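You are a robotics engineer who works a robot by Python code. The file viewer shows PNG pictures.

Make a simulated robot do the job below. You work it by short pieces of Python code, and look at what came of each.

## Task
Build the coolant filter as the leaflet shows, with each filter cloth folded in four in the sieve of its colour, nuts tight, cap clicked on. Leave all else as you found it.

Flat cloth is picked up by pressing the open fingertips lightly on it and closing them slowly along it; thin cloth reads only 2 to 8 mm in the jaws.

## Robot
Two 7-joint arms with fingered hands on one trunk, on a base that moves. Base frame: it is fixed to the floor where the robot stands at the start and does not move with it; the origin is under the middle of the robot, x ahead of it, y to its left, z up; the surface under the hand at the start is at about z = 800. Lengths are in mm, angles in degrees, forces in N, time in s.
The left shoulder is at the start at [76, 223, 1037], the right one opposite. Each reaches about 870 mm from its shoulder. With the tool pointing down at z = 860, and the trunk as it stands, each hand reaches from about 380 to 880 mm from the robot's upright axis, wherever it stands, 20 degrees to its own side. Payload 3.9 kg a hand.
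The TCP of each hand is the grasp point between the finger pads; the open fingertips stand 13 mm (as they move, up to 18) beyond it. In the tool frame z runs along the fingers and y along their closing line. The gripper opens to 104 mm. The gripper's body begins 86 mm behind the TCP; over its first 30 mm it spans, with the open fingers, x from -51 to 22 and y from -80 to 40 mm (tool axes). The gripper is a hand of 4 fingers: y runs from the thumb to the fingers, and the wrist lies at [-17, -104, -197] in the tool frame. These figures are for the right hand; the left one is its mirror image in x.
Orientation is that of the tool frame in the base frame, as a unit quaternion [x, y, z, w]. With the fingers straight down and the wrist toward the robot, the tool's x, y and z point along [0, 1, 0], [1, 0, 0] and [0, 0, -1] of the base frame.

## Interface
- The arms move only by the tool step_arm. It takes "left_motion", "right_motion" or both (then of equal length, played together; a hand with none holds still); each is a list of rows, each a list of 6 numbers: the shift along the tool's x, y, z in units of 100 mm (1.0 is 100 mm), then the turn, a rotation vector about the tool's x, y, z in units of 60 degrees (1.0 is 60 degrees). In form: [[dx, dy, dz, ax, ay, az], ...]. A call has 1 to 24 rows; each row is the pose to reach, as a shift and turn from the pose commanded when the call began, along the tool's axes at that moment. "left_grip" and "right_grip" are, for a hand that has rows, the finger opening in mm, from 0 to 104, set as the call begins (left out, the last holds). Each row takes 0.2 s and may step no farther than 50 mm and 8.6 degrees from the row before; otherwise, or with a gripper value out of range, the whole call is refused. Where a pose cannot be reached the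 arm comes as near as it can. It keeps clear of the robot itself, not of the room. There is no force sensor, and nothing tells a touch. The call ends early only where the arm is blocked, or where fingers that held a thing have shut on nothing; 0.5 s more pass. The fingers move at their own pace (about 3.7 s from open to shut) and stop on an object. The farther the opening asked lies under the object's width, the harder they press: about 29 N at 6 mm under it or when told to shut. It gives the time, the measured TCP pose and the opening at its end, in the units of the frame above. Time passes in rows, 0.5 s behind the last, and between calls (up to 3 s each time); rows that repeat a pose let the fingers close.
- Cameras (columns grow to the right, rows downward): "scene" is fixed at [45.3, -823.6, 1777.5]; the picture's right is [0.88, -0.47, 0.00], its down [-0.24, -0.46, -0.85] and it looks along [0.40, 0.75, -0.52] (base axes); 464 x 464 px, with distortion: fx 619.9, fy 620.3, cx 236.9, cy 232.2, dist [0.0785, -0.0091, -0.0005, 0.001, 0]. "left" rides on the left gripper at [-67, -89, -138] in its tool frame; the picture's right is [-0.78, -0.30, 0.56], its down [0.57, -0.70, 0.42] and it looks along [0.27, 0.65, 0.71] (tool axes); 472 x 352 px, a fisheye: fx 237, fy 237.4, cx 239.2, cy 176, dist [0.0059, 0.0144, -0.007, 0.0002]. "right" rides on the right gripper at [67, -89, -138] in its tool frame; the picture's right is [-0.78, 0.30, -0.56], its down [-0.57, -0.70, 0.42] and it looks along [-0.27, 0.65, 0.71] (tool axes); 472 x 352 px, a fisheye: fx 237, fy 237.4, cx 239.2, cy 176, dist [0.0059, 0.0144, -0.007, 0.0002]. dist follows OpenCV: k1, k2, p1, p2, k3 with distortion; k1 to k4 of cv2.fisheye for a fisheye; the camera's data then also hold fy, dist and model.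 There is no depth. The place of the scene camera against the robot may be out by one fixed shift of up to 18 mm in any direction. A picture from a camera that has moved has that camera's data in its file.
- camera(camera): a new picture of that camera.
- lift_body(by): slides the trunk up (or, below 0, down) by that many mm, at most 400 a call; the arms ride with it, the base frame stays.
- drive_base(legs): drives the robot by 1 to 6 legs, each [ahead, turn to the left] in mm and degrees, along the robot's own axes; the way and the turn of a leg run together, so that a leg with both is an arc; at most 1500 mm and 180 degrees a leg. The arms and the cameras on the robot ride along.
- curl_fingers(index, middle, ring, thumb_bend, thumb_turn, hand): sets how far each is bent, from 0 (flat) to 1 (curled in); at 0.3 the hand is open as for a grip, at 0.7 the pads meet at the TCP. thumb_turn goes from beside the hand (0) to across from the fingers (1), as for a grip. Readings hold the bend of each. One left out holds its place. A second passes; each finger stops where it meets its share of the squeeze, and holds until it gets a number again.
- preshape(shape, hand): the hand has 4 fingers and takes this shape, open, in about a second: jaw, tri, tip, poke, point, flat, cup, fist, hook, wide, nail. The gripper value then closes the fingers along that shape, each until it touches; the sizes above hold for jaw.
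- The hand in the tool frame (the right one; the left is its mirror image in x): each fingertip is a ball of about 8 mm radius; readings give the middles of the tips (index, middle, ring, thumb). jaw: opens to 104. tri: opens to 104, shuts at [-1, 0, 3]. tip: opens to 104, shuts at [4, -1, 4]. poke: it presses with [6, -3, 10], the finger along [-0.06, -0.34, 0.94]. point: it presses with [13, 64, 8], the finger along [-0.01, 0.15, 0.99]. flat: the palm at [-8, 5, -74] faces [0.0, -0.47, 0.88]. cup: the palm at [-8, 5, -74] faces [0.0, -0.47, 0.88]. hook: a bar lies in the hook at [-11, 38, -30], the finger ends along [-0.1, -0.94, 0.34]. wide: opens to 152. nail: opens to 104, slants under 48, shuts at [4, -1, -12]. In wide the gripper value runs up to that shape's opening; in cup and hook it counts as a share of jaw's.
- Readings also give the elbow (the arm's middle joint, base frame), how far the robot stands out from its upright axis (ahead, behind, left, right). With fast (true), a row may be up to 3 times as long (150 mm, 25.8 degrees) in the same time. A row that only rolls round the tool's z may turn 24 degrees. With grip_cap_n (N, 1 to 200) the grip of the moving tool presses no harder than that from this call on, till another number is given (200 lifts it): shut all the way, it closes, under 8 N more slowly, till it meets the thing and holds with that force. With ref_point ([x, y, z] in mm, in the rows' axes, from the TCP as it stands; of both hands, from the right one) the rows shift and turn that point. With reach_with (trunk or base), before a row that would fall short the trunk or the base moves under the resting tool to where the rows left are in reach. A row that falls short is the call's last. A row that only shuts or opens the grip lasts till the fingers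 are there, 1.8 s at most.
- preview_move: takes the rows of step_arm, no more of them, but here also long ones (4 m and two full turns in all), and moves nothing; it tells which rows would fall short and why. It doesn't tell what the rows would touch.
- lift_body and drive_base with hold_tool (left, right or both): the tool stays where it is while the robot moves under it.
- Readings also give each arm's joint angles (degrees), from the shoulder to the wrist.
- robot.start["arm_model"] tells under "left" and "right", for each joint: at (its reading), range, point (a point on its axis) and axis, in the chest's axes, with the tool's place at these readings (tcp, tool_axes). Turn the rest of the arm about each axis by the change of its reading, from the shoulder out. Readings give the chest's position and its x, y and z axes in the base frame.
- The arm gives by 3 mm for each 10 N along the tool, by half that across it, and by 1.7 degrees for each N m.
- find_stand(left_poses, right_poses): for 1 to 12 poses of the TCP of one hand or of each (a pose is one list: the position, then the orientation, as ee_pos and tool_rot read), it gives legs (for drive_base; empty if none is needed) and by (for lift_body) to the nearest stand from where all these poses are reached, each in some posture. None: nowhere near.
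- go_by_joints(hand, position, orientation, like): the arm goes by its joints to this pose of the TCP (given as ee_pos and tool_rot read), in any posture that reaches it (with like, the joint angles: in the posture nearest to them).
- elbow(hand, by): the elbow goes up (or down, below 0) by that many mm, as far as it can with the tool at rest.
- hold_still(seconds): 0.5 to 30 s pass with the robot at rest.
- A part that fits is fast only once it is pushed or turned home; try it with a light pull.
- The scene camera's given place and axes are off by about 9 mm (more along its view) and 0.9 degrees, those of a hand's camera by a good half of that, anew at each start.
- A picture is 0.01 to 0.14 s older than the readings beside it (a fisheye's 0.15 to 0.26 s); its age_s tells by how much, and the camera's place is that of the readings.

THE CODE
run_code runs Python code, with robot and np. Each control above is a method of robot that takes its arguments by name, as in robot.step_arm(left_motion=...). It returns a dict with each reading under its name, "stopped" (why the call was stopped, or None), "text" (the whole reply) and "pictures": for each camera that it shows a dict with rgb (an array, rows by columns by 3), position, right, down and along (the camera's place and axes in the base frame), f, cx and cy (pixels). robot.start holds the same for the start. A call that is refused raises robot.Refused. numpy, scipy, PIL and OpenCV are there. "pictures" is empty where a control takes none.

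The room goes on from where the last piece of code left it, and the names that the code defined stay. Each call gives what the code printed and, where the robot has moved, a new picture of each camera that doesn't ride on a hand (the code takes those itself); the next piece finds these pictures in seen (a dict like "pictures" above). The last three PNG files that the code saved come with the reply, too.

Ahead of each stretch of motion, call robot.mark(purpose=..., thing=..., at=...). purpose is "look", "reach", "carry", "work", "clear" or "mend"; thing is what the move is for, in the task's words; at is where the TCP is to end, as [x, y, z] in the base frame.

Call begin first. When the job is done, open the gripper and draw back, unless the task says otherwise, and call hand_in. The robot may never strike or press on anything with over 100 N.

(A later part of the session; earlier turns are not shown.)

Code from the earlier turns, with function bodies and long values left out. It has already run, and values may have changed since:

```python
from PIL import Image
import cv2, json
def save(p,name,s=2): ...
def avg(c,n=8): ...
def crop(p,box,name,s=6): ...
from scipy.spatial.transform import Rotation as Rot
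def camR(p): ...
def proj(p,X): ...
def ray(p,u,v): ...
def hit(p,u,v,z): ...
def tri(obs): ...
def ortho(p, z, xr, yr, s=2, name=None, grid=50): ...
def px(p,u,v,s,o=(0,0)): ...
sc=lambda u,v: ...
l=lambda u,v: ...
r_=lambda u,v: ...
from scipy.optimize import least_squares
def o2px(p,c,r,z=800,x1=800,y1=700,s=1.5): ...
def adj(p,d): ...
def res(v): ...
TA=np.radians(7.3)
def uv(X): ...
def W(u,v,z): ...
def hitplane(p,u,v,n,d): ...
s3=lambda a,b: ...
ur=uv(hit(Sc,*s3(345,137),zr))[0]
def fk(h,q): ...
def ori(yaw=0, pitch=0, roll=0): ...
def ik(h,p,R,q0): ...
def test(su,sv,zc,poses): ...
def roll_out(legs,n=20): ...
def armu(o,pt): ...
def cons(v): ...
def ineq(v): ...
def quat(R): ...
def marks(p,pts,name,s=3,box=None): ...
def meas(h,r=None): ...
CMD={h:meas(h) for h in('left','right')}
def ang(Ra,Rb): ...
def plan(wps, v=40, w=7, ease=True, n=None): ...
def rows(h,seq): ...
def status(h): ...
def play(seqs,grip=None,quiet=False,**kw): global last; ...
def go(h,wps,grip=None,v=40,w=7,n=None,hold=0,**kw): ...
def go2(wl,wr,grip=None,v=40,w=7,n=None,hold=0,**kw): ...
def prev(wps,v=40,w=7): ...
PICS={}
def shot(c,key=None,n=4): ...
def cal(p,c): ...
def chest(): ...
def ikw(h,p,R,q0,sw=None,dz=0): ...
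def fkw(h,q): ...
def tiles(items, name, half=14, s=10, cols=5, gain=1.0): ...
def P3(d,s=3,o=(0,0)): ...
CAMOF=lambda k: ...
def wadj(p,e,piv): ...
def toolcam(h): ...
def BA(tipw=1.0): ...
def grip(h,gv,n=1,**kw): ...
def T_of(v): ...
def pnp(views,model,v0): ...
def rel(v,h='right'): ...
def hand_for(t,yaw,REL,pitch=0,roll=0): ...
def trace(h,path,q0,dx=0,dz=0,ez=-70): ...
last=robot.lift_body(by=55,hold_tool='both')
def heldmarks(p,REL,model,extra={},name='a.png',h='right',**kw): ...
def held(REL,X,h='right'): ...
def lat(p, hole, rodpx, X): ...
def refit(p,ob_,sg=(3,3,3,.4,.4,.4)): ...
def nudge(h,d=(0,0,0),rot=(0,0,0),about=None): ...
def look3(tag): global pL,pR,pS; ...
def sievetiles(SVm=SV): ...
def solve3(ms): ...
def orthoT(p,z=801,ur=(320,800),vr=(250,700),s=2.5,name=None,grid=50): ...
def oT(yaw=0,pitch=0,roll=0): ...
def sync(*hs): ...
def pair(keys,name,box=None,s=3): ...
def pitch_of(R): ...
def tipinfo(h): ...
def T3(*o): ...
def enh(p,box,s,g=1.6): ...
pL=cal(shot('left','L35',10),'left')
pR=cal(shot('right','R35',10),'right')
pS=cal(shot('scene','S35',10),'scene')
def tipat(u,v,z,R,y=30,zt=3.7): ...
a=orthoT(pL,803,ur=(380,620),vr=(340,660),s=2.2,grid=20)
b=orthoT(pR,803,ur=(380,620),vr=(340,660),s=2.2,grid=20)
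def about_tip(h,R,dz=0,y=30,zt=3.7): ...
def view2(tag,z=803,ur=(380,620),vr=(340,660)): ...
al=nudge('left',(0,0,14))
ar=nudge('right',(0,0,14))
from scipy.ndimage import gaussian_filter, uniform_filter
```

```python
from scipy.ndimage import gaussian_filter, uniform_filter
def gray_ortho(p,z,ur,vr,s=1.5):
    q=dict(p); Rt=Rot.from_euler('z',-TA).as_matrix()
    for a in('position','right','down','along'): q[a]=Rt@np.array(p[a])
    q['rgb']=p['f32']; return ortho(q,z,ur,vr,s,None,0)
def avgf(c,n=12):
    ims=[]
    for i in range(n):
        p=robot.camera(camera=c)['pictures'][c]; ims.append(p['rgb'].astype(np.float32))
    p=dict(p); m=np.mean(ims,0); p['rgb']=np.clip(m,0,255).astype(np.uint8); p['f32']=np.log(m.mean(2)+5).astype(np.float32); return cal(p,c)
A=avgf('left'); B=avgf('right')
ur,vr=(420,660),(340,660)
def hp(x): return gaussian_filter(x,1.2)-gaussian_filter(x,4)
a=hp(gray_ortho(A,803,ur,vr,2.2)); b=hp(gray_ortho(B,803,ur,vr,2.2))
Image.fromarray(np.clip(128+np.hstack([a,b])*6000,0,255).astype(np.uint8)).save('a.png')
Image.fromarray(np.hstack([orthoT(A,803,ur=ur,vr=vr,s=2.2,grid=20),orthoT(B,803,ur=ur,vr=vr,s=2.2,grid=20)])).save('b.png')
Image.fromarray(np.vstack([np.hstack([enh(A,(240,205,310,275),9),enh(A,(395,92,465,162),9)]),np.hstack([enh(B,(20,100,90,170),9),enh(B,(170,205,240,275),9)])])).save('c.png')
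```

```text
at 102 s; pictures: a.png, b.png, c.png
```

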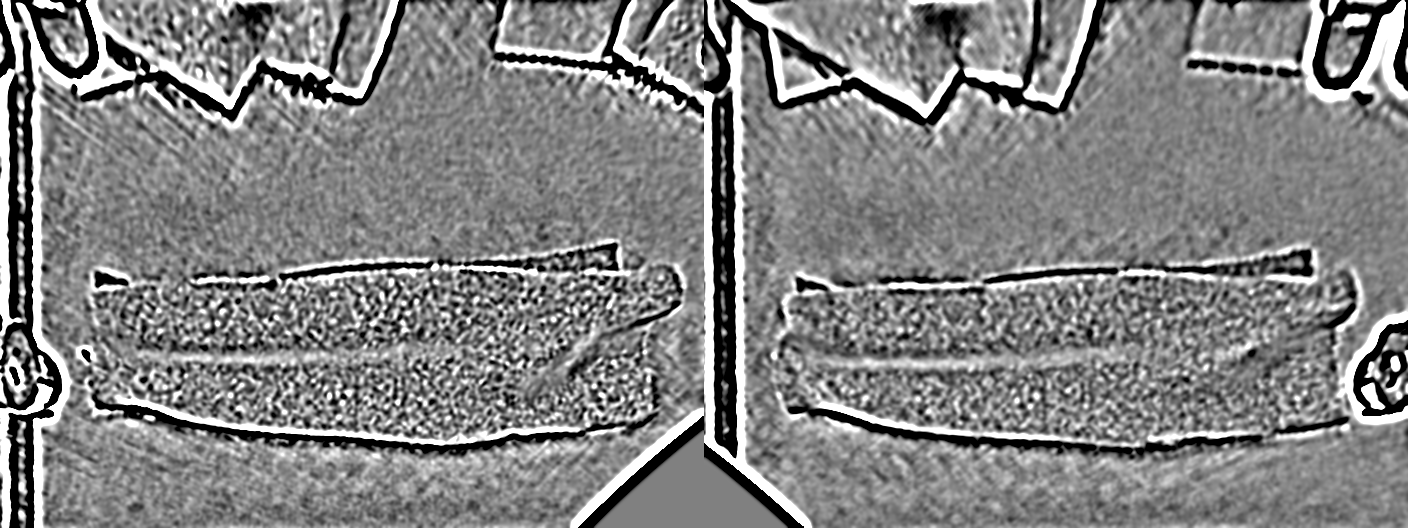

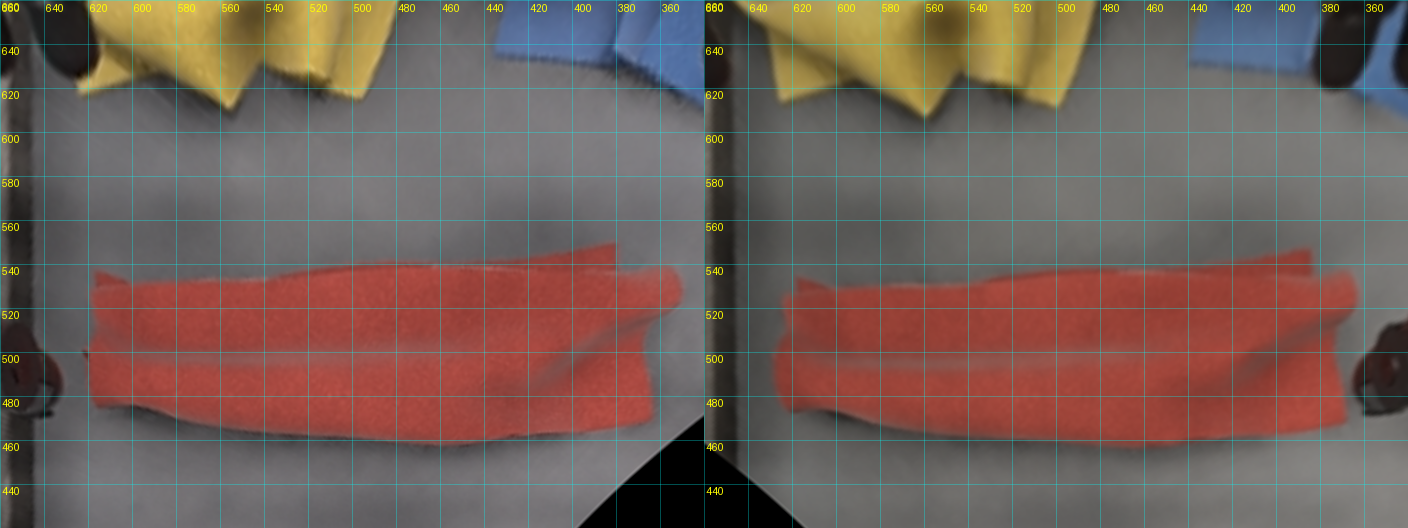

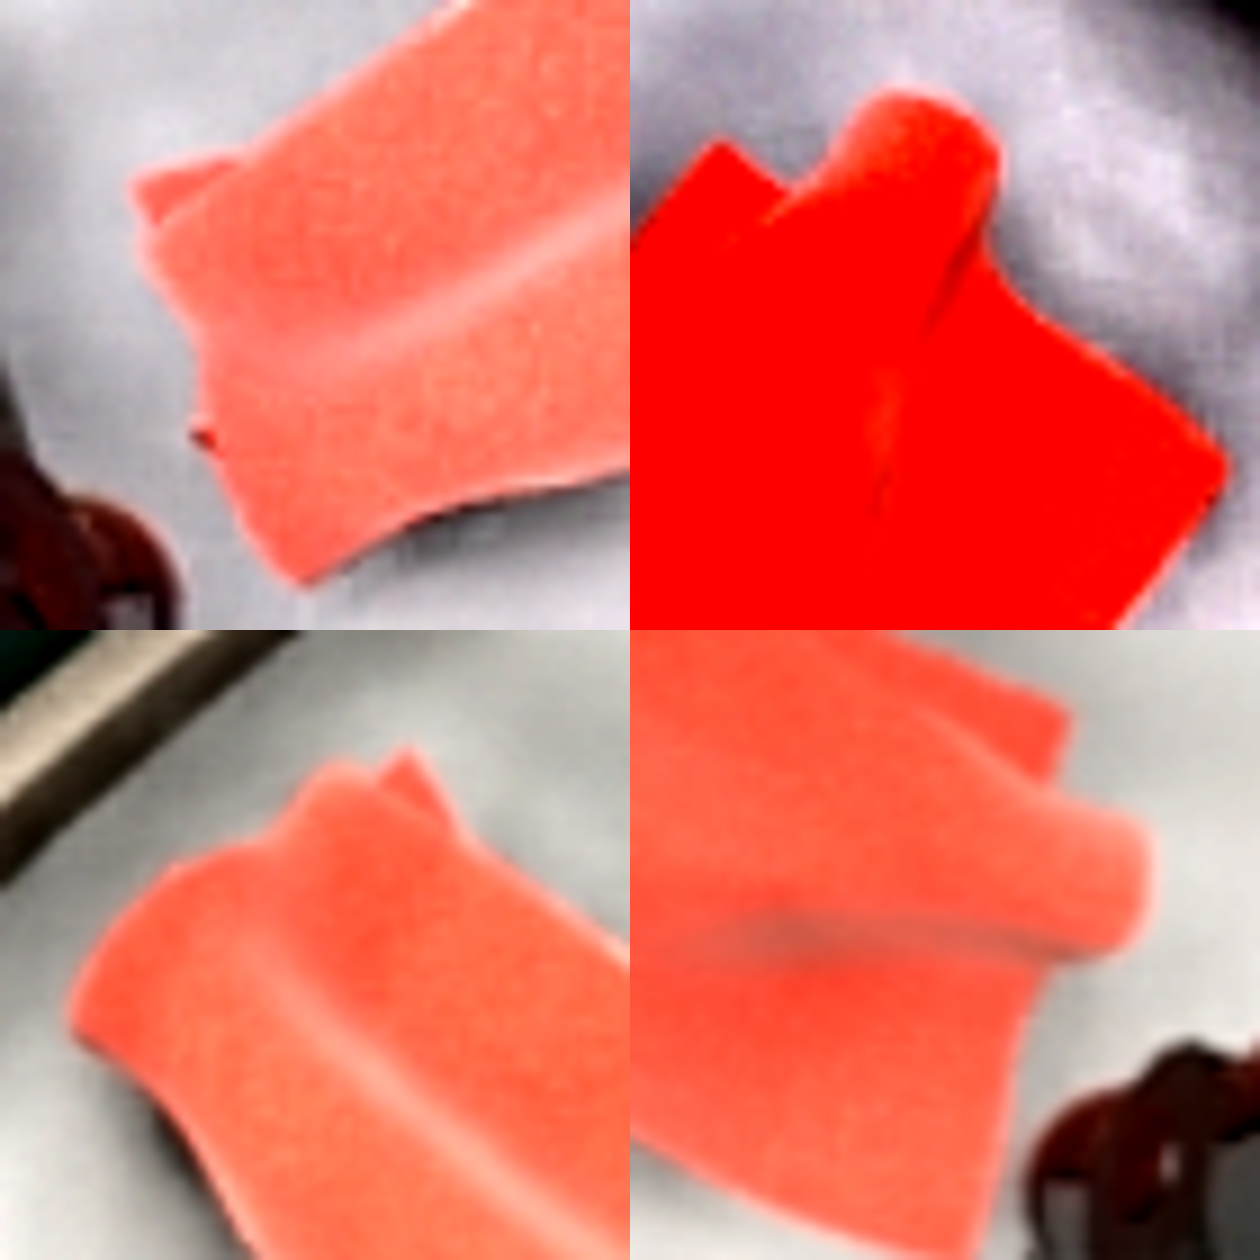

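```python
def withf(p):
    q=dict(p); q['f32']=np.log(p['rgb'].astype(np.float32).mean(2)+5).astype(np.float32); return q
def tex(p,z,ur,vr,s=1.5):
    g=gray_ortho(p if 'f32' in p else withf(p),z,ur,vr,s); return np.clip(gaussian_filter(g,0.8)-gaussian_filter(g,2.8),-0.02,0.02).astype(np.float32)
# reference: flat red cloth, corners (601,368) far right .. (350,624) near left
ref=tex(cal(PICS['L18'],'left'),801.5,(340,610),(360,630))
ref2=tex(cal(PICS['L19'],'left'),801.5,(340,610),(360,630))
Image.fromarray(np.clip(128+np.hstack([ref,ref2])*6000,0,255).astype(np.uint8)).resize((1620,810)).save('a.png')
def locate(p,u,v,z,refs,half=12):
    best=(0,)
    t0=tex(p,z,(u-30,u+30),(v-30,v+30))
    for su in (1,1.15,1.3,0.87):
        for rot in (-8,0,8):
            M=cv2.getRotationMatrix2D((44.5,44.5),rot,1); M[1]*=su; M[1,2]+=44.5*(1-su)
            t=cv2.warpAffine(t0,M,(90,90)); k=int(half*1.5); t=t[45-k:45+k,45-30:45+30]
            for rf in refs:
                m=cv2.matchTemplate(rf,t,cv2.TM_CCOEFF_NORMED); _,mx,_,loc=cv2.minMaxLoc(m)
                if mx>best[0]: best=(round(mx,2),round(610-(loc[1]+k)/1.5),round(630-(loc[0]+30)/1.5),su,rot)
    return best
for v in (590,550,500,450,410):
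    print(v,[(u,locate(A,u,v,815,[ref,ref2])) for u in (478,495,515)])
```

```text
590 [(478, (0.96, 441, 601, 1, -8)), (495, (0.61, 419, 595, 1.15, -8)), (515, (0.81, 427, 601, 1, 8))]
550 [(478, (0.58, 437, 588, 1, 0)), (495, (0.52, 423, 601, 1.3, -8)), (515, (0.48, 563, 554, 0.87, 0))]
500 [(478, (0.7, 519, 507, 0.87, 0)), (495, (0.57, 437, 601, 0.87, 0)), (515, (0.56, 563, 503, 0.87, 0))]
450 [(478, (0.67, 421, 595, 1.3, 8)), (495, (0.52, 430, 601, 1.3, -8)), (515, (0.45, 432, 601, 0.87, -8))]
410 [(478, (0.52, 441, 601, 1.3, -8)), (495, (0.67, 425, 601, 1.15, 8)), (515, (0.42, 419, 601, 1.15, 8))]
at 102 s; pictures: a.png
```

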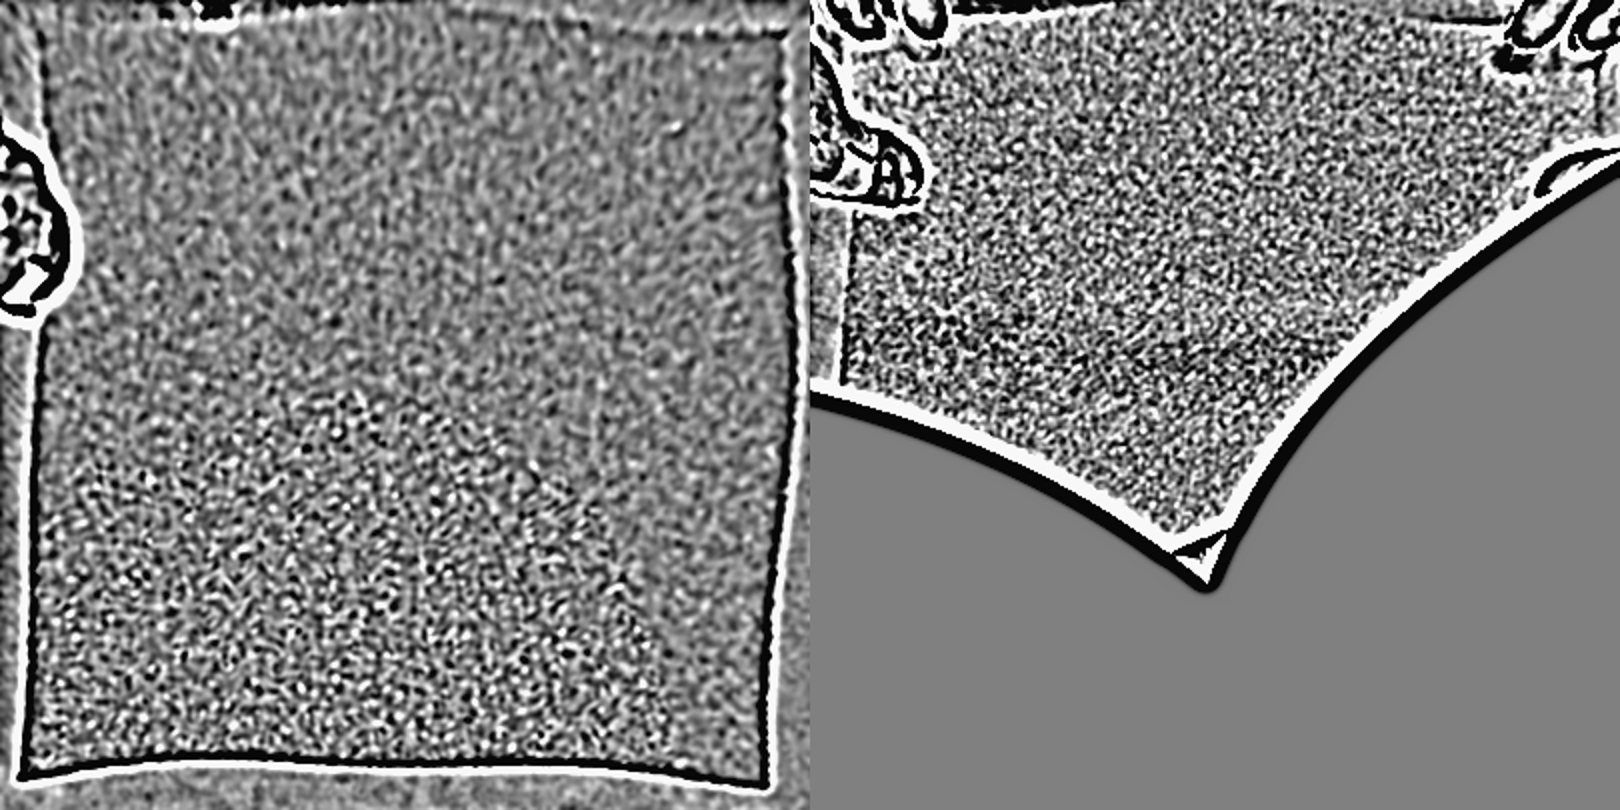

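```python
def align(A,B,pairs,z=801.5):
    # shift/turn B so that bench-level points agree with A
    X=[hit(A,*a,z) for a,b in pairs]; piv=np.array(B['position'])
    f=lambda e: np.r_[(proj(wadj(B,e,piv),X)-np.array([b for a,b in pairs])).ravel()/0.5,e/np.array([3,3,2,.4,.4,.4])]
    s=least_squares(f,np.zeros(6)); print(s.x.round(2),(s.fun[:-6]*.5).round(1)); return wadj(B,s.x,piv)
q3=lambda a,b: ((a+.5)/3-.5,(b+.5)/3-.5)
B2=align(A,B,[(q3(1216,323),q3(657,644)),(q3(765,679),q3(196,341)),(q3(1002,289),q3(627,441)),(q3(698,544),q3(307,238)),(q3(922,391),q3(511,393)),(q3(861,205),q3(687,299))])
def heightmap(A,B,ur,vr,zs=np.arange(799,850,1.5),s=1.5,win=5):
    sc=[]
    for z in zs:
        a=tex(A,z,ur,vr,s); b=tex(B,z,ur,vr,s); G=lambda x: gaussian_filter(x,win)
        sc.append(G(a*b)/np.sqrt(G(a*a)*G(b*b)+1e-12))
    sc=np.array(sc); return zs[sc.argmax(0)],sc.max(0)
ur,vr=(440,570),(350,640)
H,C=heightmap(A,B2,ur,vr)
print('u   '+' '.join(f'{v:4d}' for v in range(620,365,-15)))
for u in range(550,450,-5):
    print(u,' '.join((f'{H[int((ur[1]-u)*1.5),int((vr[1]-v)*1.5)]-801:4.0f}' if C[int((ur[1]-u)*1.5),int((vr[1]-v)*1.5)]>0.55 else '   .') for v in range(620,365,-15)))
```

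```text
[ 1.01 -0.99  3.46 -0.3   0.19 -0.23] [ 1.  -0.4 -0.4 -0.3  0.7  0.1  0.5 -0.2 -1.7 -0.   0.   0.8]
u    620  605  590  575  560  545  530  515  500  485  470  455  440  425  410  395  380
550    .    .    .    .    .   40    .    .    .    .    .    2    .    .    .    .    1
545    1    .    .    .    .    .    .   -2   -2   -2    1   -0    .   25    .    .    2
540    2    4    .   37    .    .   -2   -2   -2    8    7    4    .    .    .    .    4
535   -0   10    .    .    .    .    .   -2    8    .    .    6    .    .    .    .    .
530    1   12    .    .    .    .    .    8    .    .   24    .    .    .    .    .    .
525    .   12    .    .    .    .    .   14    .    .    .    .    .    .    .    .    .
520    .    .    .    .    .    .    .   18   16   19   18   42    .   28    .    .   37
515    .    .    .    .    .    .    .   18   16   14   18   48   20   28    .    .   37
510    .    .   22    .   19   19   16   13   14   13   14   18   48    .   28    .   38
505    .    .   20    .   18   19   16   14   14   13   14   16    .   25   26   34   14
500    .    .   19   18   -2   -2   -2    .   14    .   14   18    .    .    .    .    .
495   13    .    .   19   16   13    6   18   16   14   18   20   22    .   10    8    .
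490    .    .    .   24   22   20   22   24   20   24   22   24   24    .    .    7    7
485    .    .    .   30   30   28   26   26   24   25   42    .   24    .    .    6    6
480    .    4   32   32   48   31   44   26   26   25   25   20   19    .    4    4    4
475    .   10   34   30    .   30   28   26   26   25   24   19   13    .    4    4    2
470    .   25   31   28   25   26   26   25   25   24   22   19   13   10    4    4   -2
465    .   -2   34   31   28   25   26   22   22   20   20   18   14    .   -2    .   -2
460    .   14   37   20   40   30   20   22   19   -2   19   19   16    7    4    .    .
455    .    .   37   19   43   37   31   -0   19   14    2   19   20    .    .    .    .
at 102 s; pictures: none, as the robot has not moved
```

```python
robot.mark(purpose="mend",thing="red filter cloth",at=[float(x) for x in W(513,401,819)])
wl=[(W(512,594,860),oT(0,0)),(W(514,594,817),oT(0,0))]
wr=[(W(511,401,865),oT(0,0)),(W(512,401,820),oT(0,0))]
go2(wl[:1],wr[:1],grip={'left':26,'right':28},n=5,quiet=True)
go2(wl[1:],wr[1:],v=14)
look3('40')
grip(['left','right'],0,4); tipinfo('left'); tipinfo('right')
look3('41')
pair(['L40','L41'],'a.png',(150,100,330,300),4); pair(['R40','R41'],'b.png',(140,100,320,300),4)
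```

```text
left p=[435.1 655.  815.3] uv=[514.8 594.4 815.3] err=[ 0.7  0.5 -1.7] aerr=0.2 gap=25.8 q=[12.1, 47.2, -43.4, 98.2, 12.6, -50.0, 55.4] elbow=[12.0, 780.1, 1089.9]
right p=[457.  461.9 818.1] uv=[512.  400.1 818.1] err=[ 0.1 -0.9 -1.9] aerr=0.5 gap=27.9 q=[34.0, 12.1, -65.1, 77.1, 0.5, -67.0, 73.4] elbow=[181.0, 136.0, 1059.2]
left p=[434.8 654.5 816.1] uv=[514.4 593.9 816.1] err=[ 0.4  0.  -0.9] aerr=0.2 gap=0.0 q=[12.1, 47.2, -43.4, 98.3, 12.6, -50.1, 55.4] elbow=[12.0, 780.1, 1089.9]
right p=[456.5 461.7 818.6] uv=[511.5 400.  818.6] err=[-0.4 -1.1 -1.4] aerr=0.5 gap=0.0 q=[33.9, 12.2, -65.1, 77.3, 0.5, -67.0, 73.4] elbow=[181.0, 136.0, 1059.2]
left pitch [-0.01 -0.16  0.01] tips y [ 0.2  4.   0.2 -3.2] tip z [813.3 811.9 814.  814.3]
right pitch [ 0.08 -0.42 -0.22] tips y [ 4.8  6.4  0.5 -9.8] tip z [814.6 813.8 817.6 814.5]
at 107 s; pictures: scene, a.png, b.png
```

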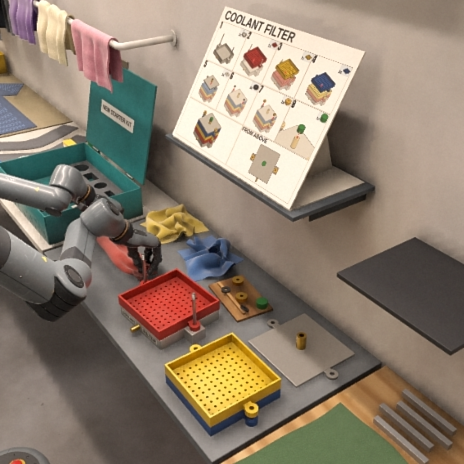

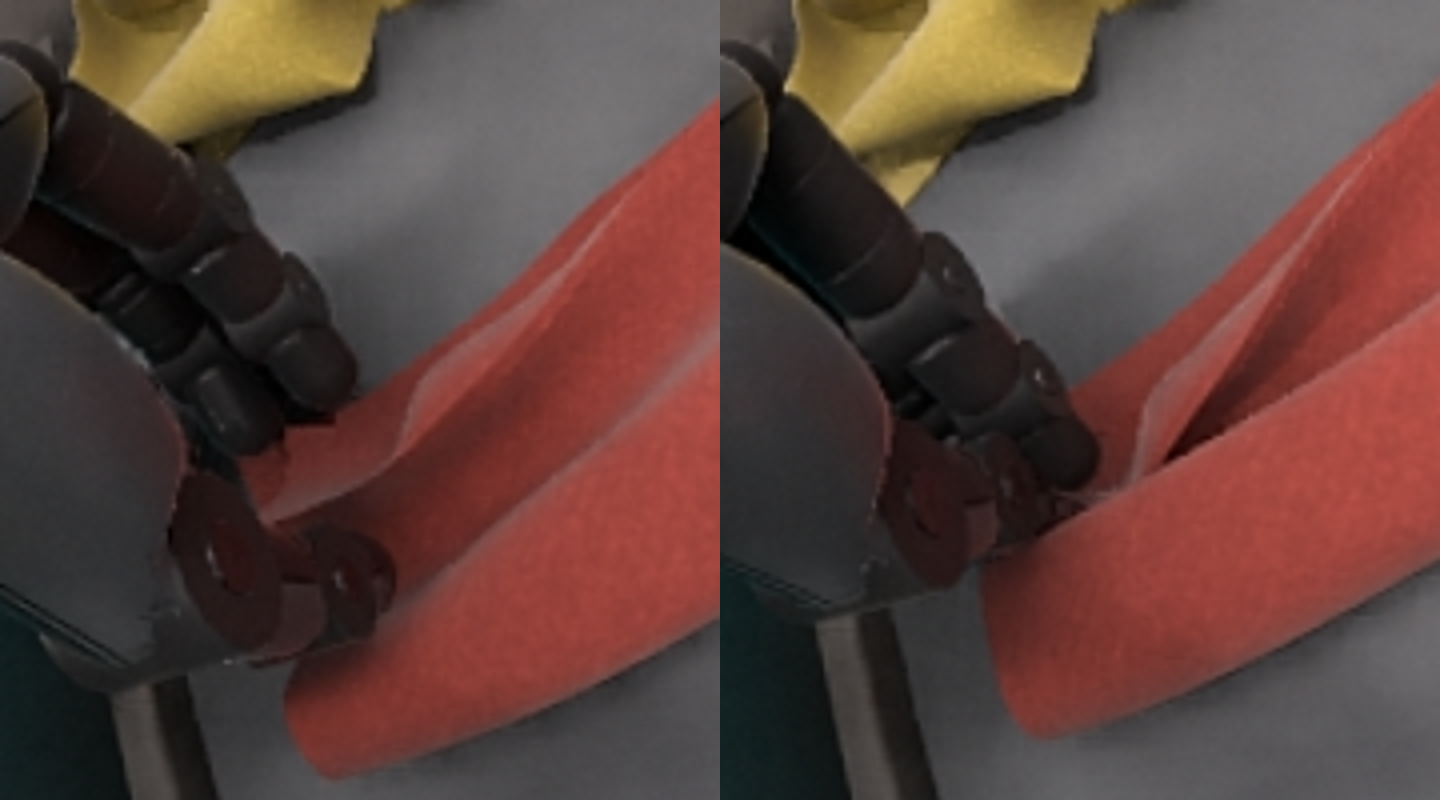

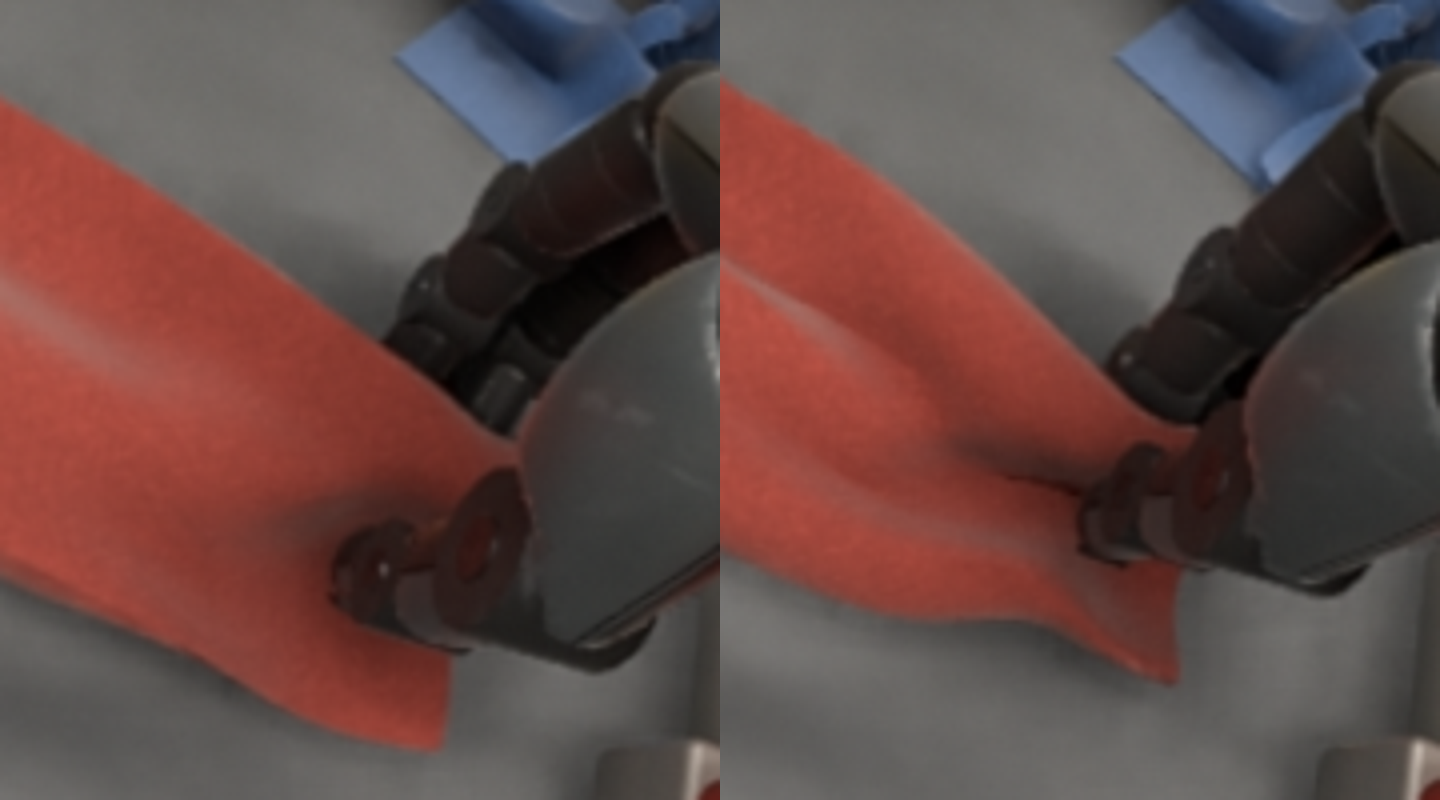

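```python
go2([nudge('left',(0,0,45))],[nudge('right',(0,0,45))],v=15)
tipinfo('left'); tipinfo('right')
look3('42'); save(pL,'a.png',3); save(pR,'b.png',3); Image.fromarray(enh(pS,(85,215,170,295),11)).save('c.png')
```

```text
left p=[434.7 655.1 861. ] uv=[514.4 594.6 861. ] err=[ 0.3  0.6 -1. ] aerr=0.2 gap=0.0 q=[12.6, 51.1, -40.8, 105.8, 16.8, -55.6, 54.4] elbow=[11.1, 794.0, 1104.2]
right p=[456.8 462.1 862.9] uv=[511.8 400.3 862.9] err=[-0.1 -0.7 -2.1] aerr=0.5 gap=0.0 q=[35.4, 14.3, -63.1, 85.0, 3.1, -73.6, 71.3] elbow=[190.1, 127.2, 1065.0]
left pitch [-0.01 -0.16  0.01] tips y [ 0.2  4.   0.2 -3.2] tip z [858.2 856.8 858.9 859.2]
right pitch [ 0.24 -0.42 -0.22] tips y [ 4.8  6.4  0.5 -9.8] tip z [858.9 858.1 861.9 858.8]
at 109 s; pictures: scene, a.png, b.png, c.png
```

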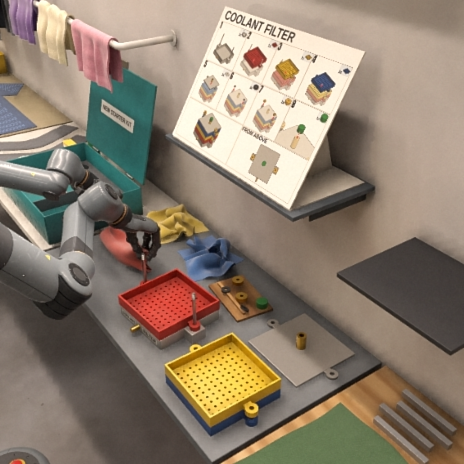

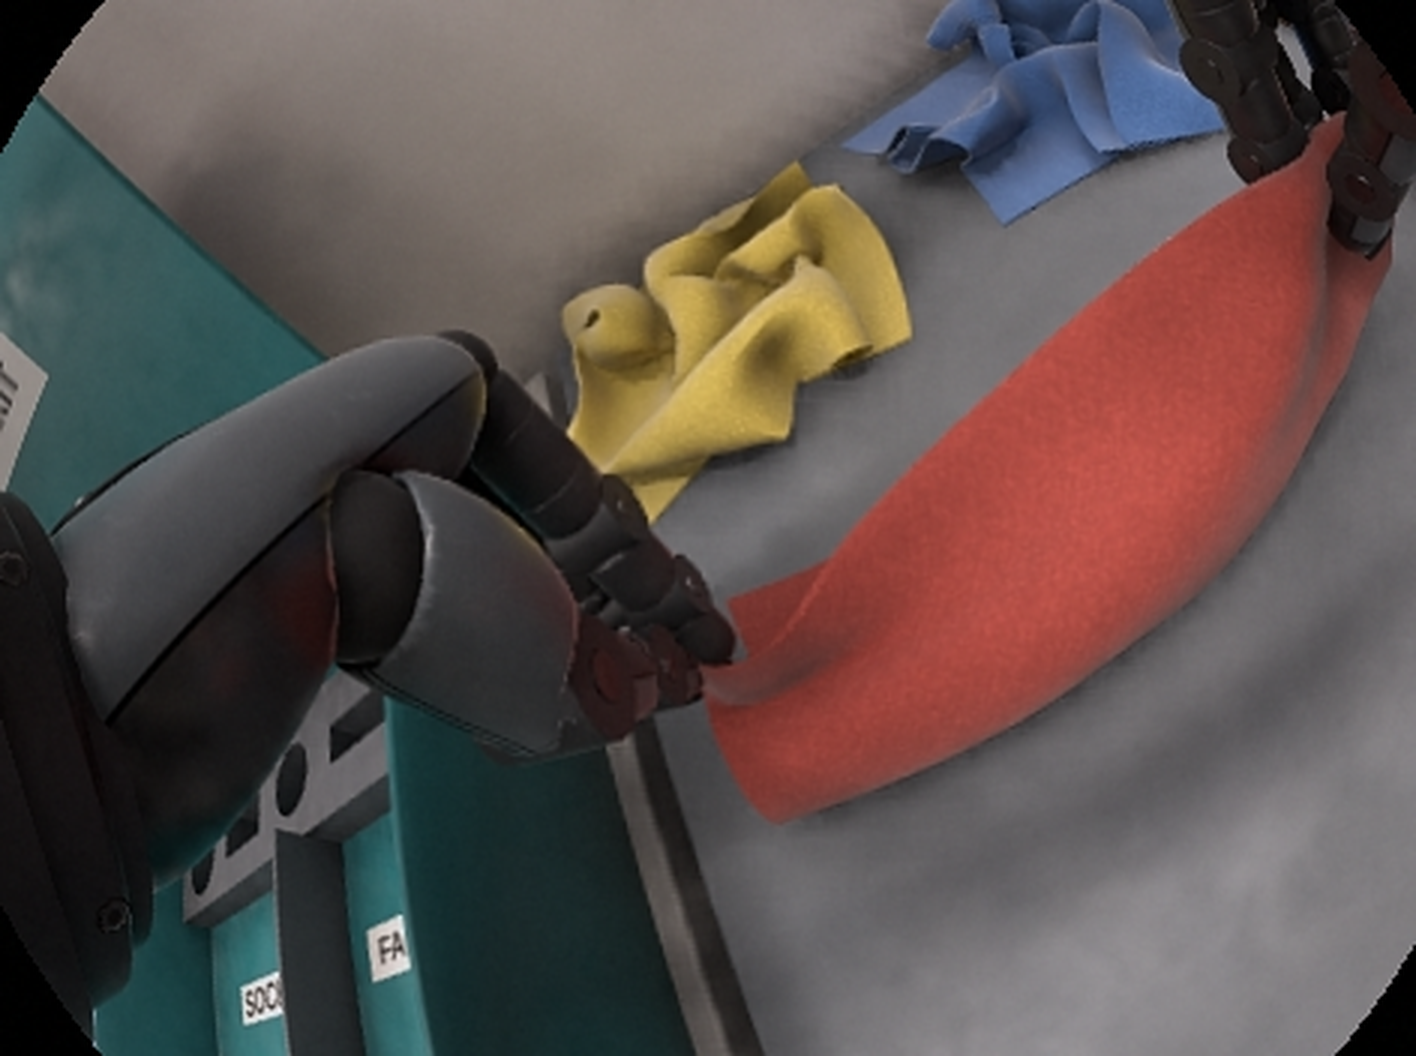

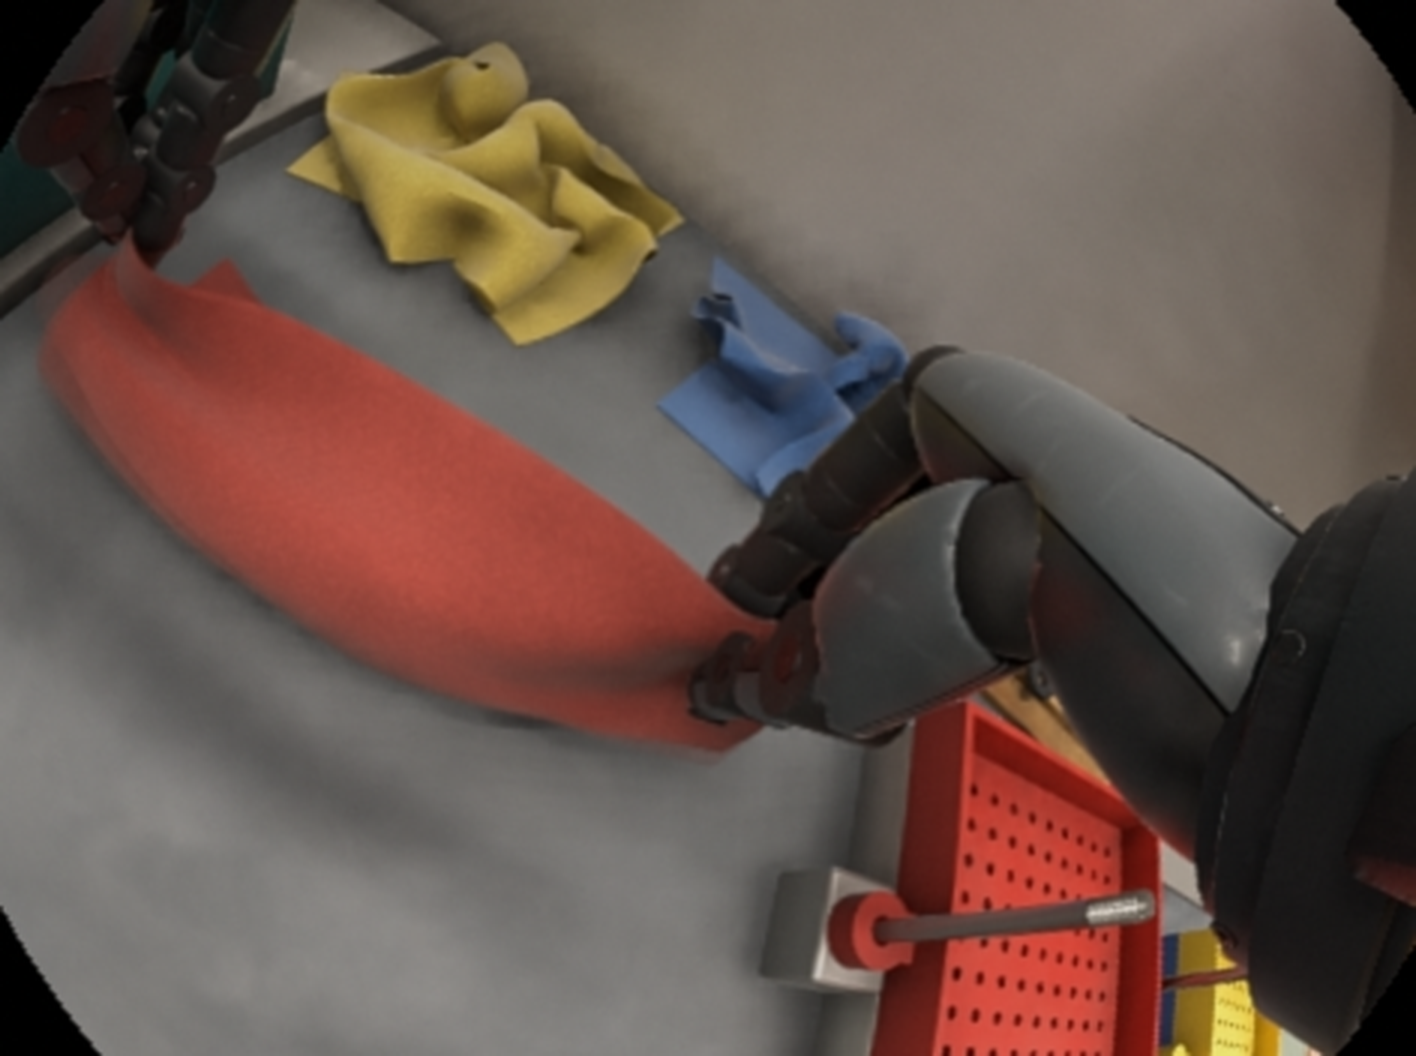

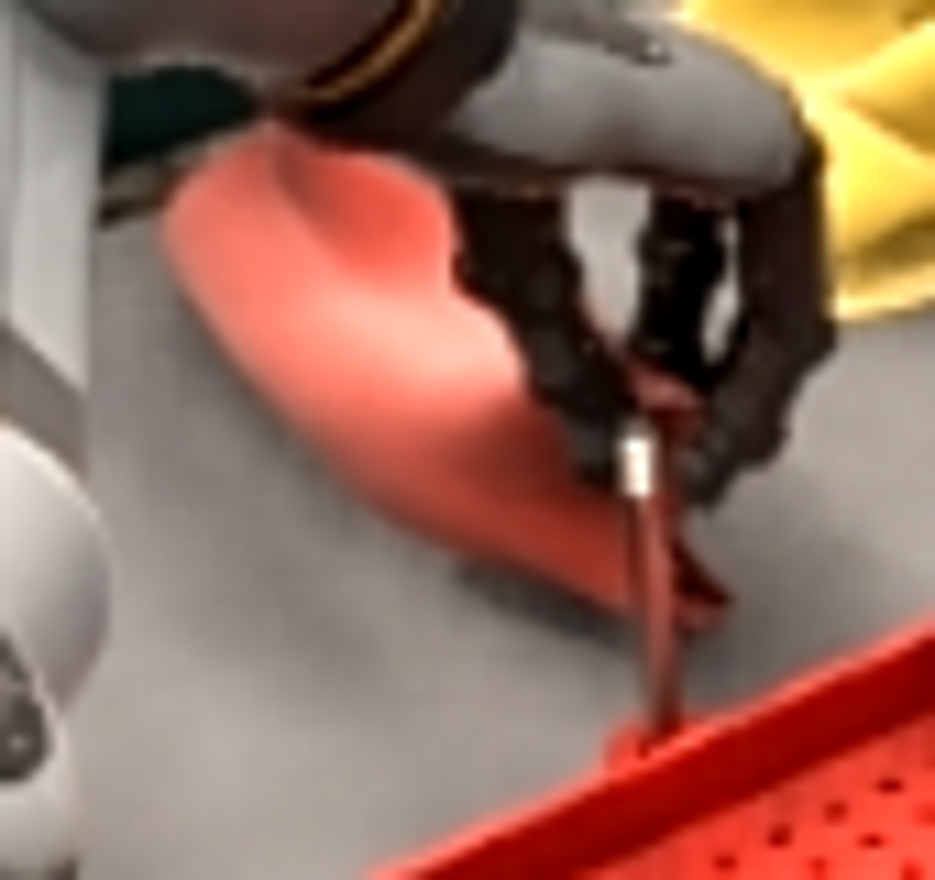

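```python
go2([nudge('left',(0,0,55))],[nudge('right',(0,0,45))],v=12)
tipinfo('left'); tipinfo('right')
look3('43'); save(pL,'a.png',3); save(pR,'b.png',3); Image.fromarray(enh(pS,(85,200,170,295),10)).save('c.png')
```

```text
left p=[434.9 655.5 915.7] uv=[514.7 594.9 915.7] err=[ 0.5  1.  -1.3] aerr=0.2 gap=0.0 q=[14.1, 55.6, -37.7, 113.3, 22.4, -61.7, 54.0] elbow=[15.0, 809.0, 1124.9]
right p=[457.  462.4 907.8] uv=[512.1 400.6 907.8] err=[ 0.1 -0.4 -2.2] aerr=0.5 gap=0.0 q=[36.7, 15.0, -60.1, 90.9, 5.0, -79.7, 68.6] elbow=[197.0, 124.8, 1071.0]
left pitch [-0.01 -0.16  0.01] tips y [ 0.2  4.   0.2 -3.2] tip z [912.9 911.5 913.6 913.9]
right pitch [ 0.24 -0.42 -0.22] tips y [ 4.8  6.4  0.5 -9.8] tip z [903.8 903.  906.8 903.7]
at 111 s; pictures: scene, a.png, b.png, c.png
```

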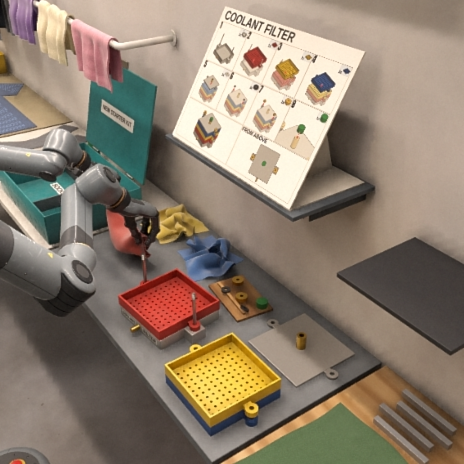

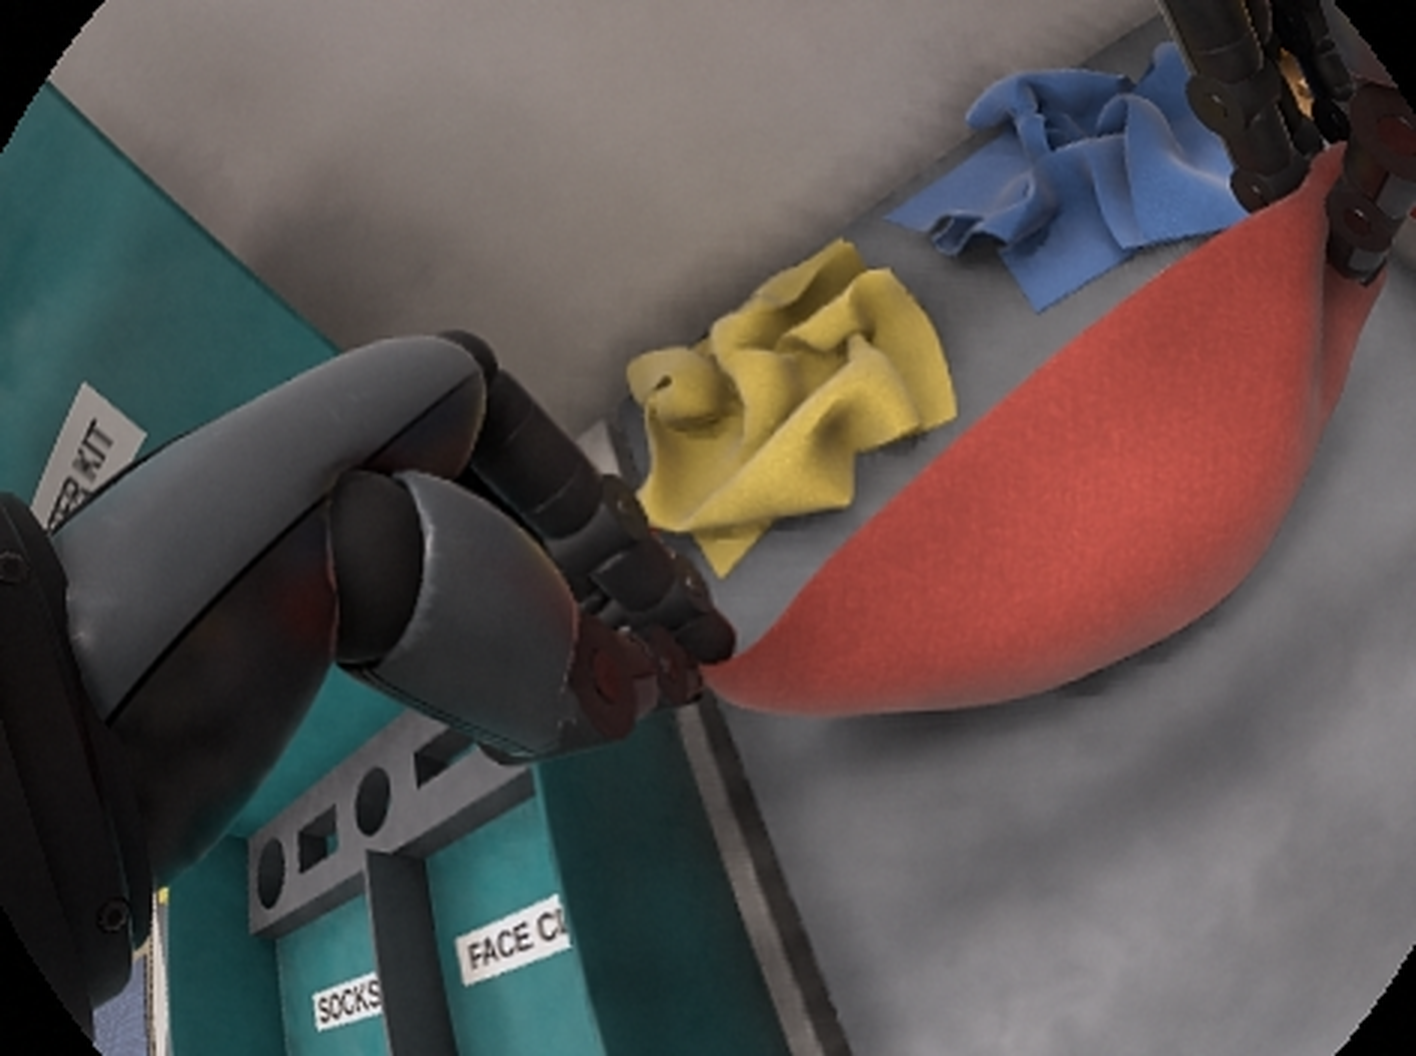

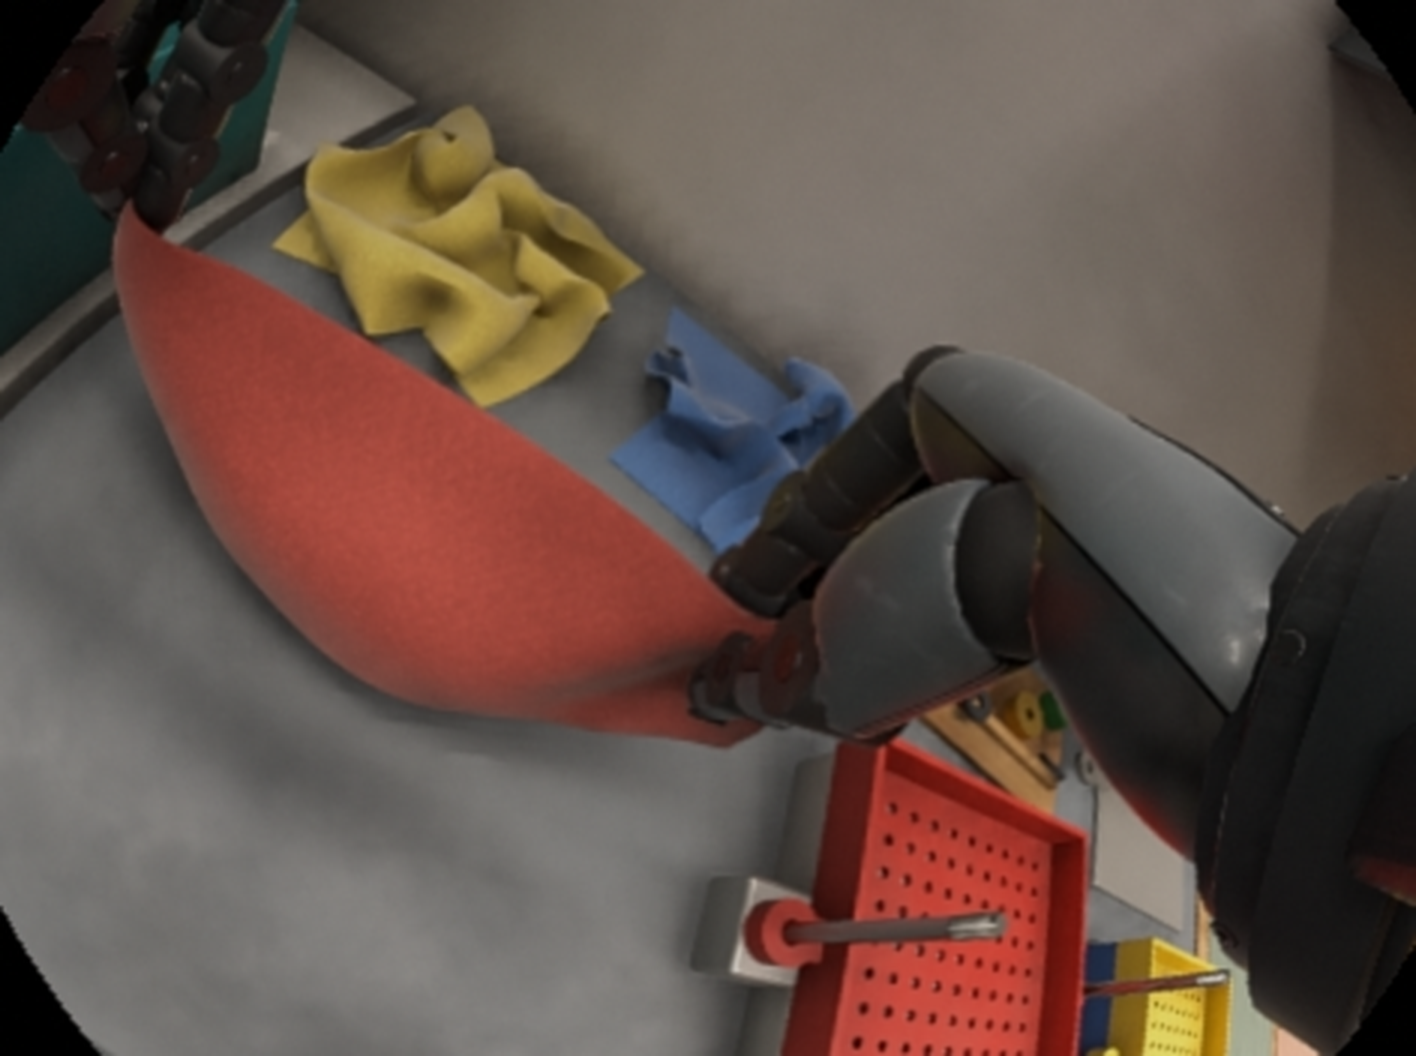

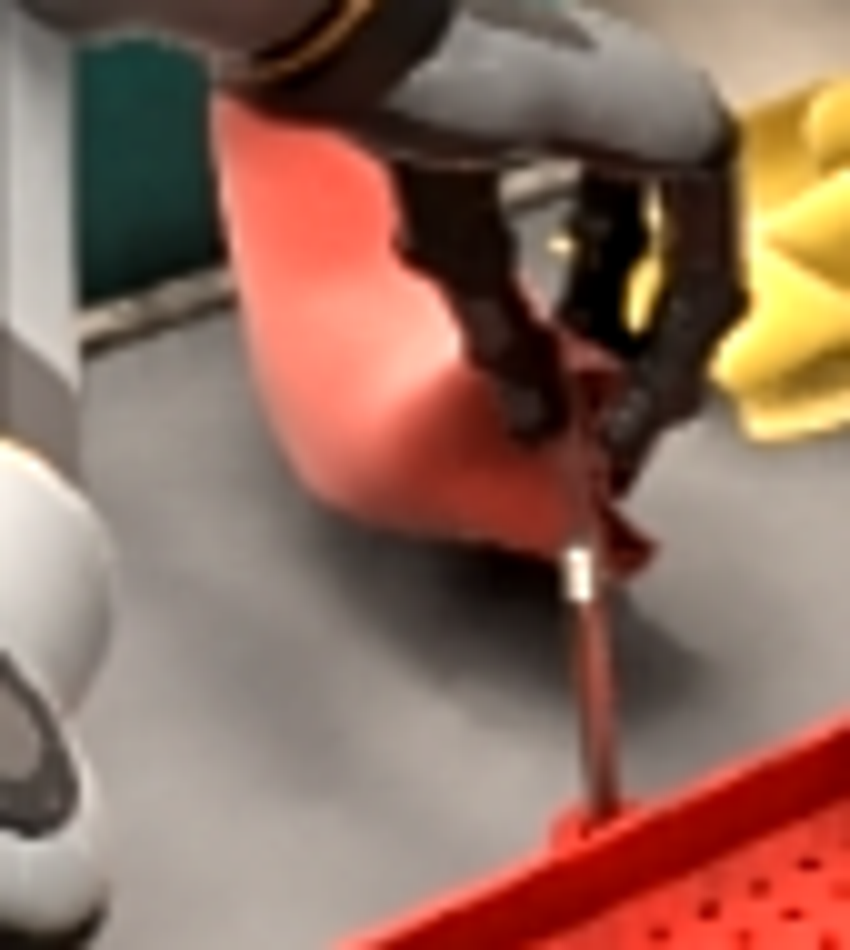

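```python
robot.mark(purpose="mend",thing="red filter cloth",at=[float(x) for x in W(520,585,1030)])
go2([(W(520,590,975),oT(0,0))],[(W(516,402,950),oT(0,0))],v=20,quiet=True)
play({'right':[CMD['right']]*3},{'right':44},quiet=True)
go2([(W(525,585,1040),oT(0,0))],[(W(490,390,965),oT(0,0))],v=18)
tipinfo('left')
look3('44'); save(pL,'a.png',3); save(pR,'b.png',3); crop(pS,(40,140,220,330),'c.png',6)
```

```text
left p=[ 448.   647.6 1038.2] uv=[ 526.7  585.4 1038.2] err=[ 1.6  0.6 -1.8] aerr=0.3 gap=0.0 q=[23.4, 60.6, -30.2, 122.2, 36.5, -76.1, 52.4] elbow=[46.0, 824.1, 1164.0]
right p=[437.7 449.  963.3] uv=[491.2 389.7 963.3] err=[ 1.2 -0.1 -1.7] aerr=0.5 gap=43.9 q=[36.5, 17.7, -57.1, 102.5, 6.8, -89.1, 66.8] elbow=[199.9, 111.1, 1073.9]
left pitch [-0.08 -0.24  0.1 ] tips y [ 0.2  4.   0.2 -3.2] tip z [1035.4 1034.  1036.1 1036.4]
at 116 s; pictures: scene, a.png, b.png, c.png
```

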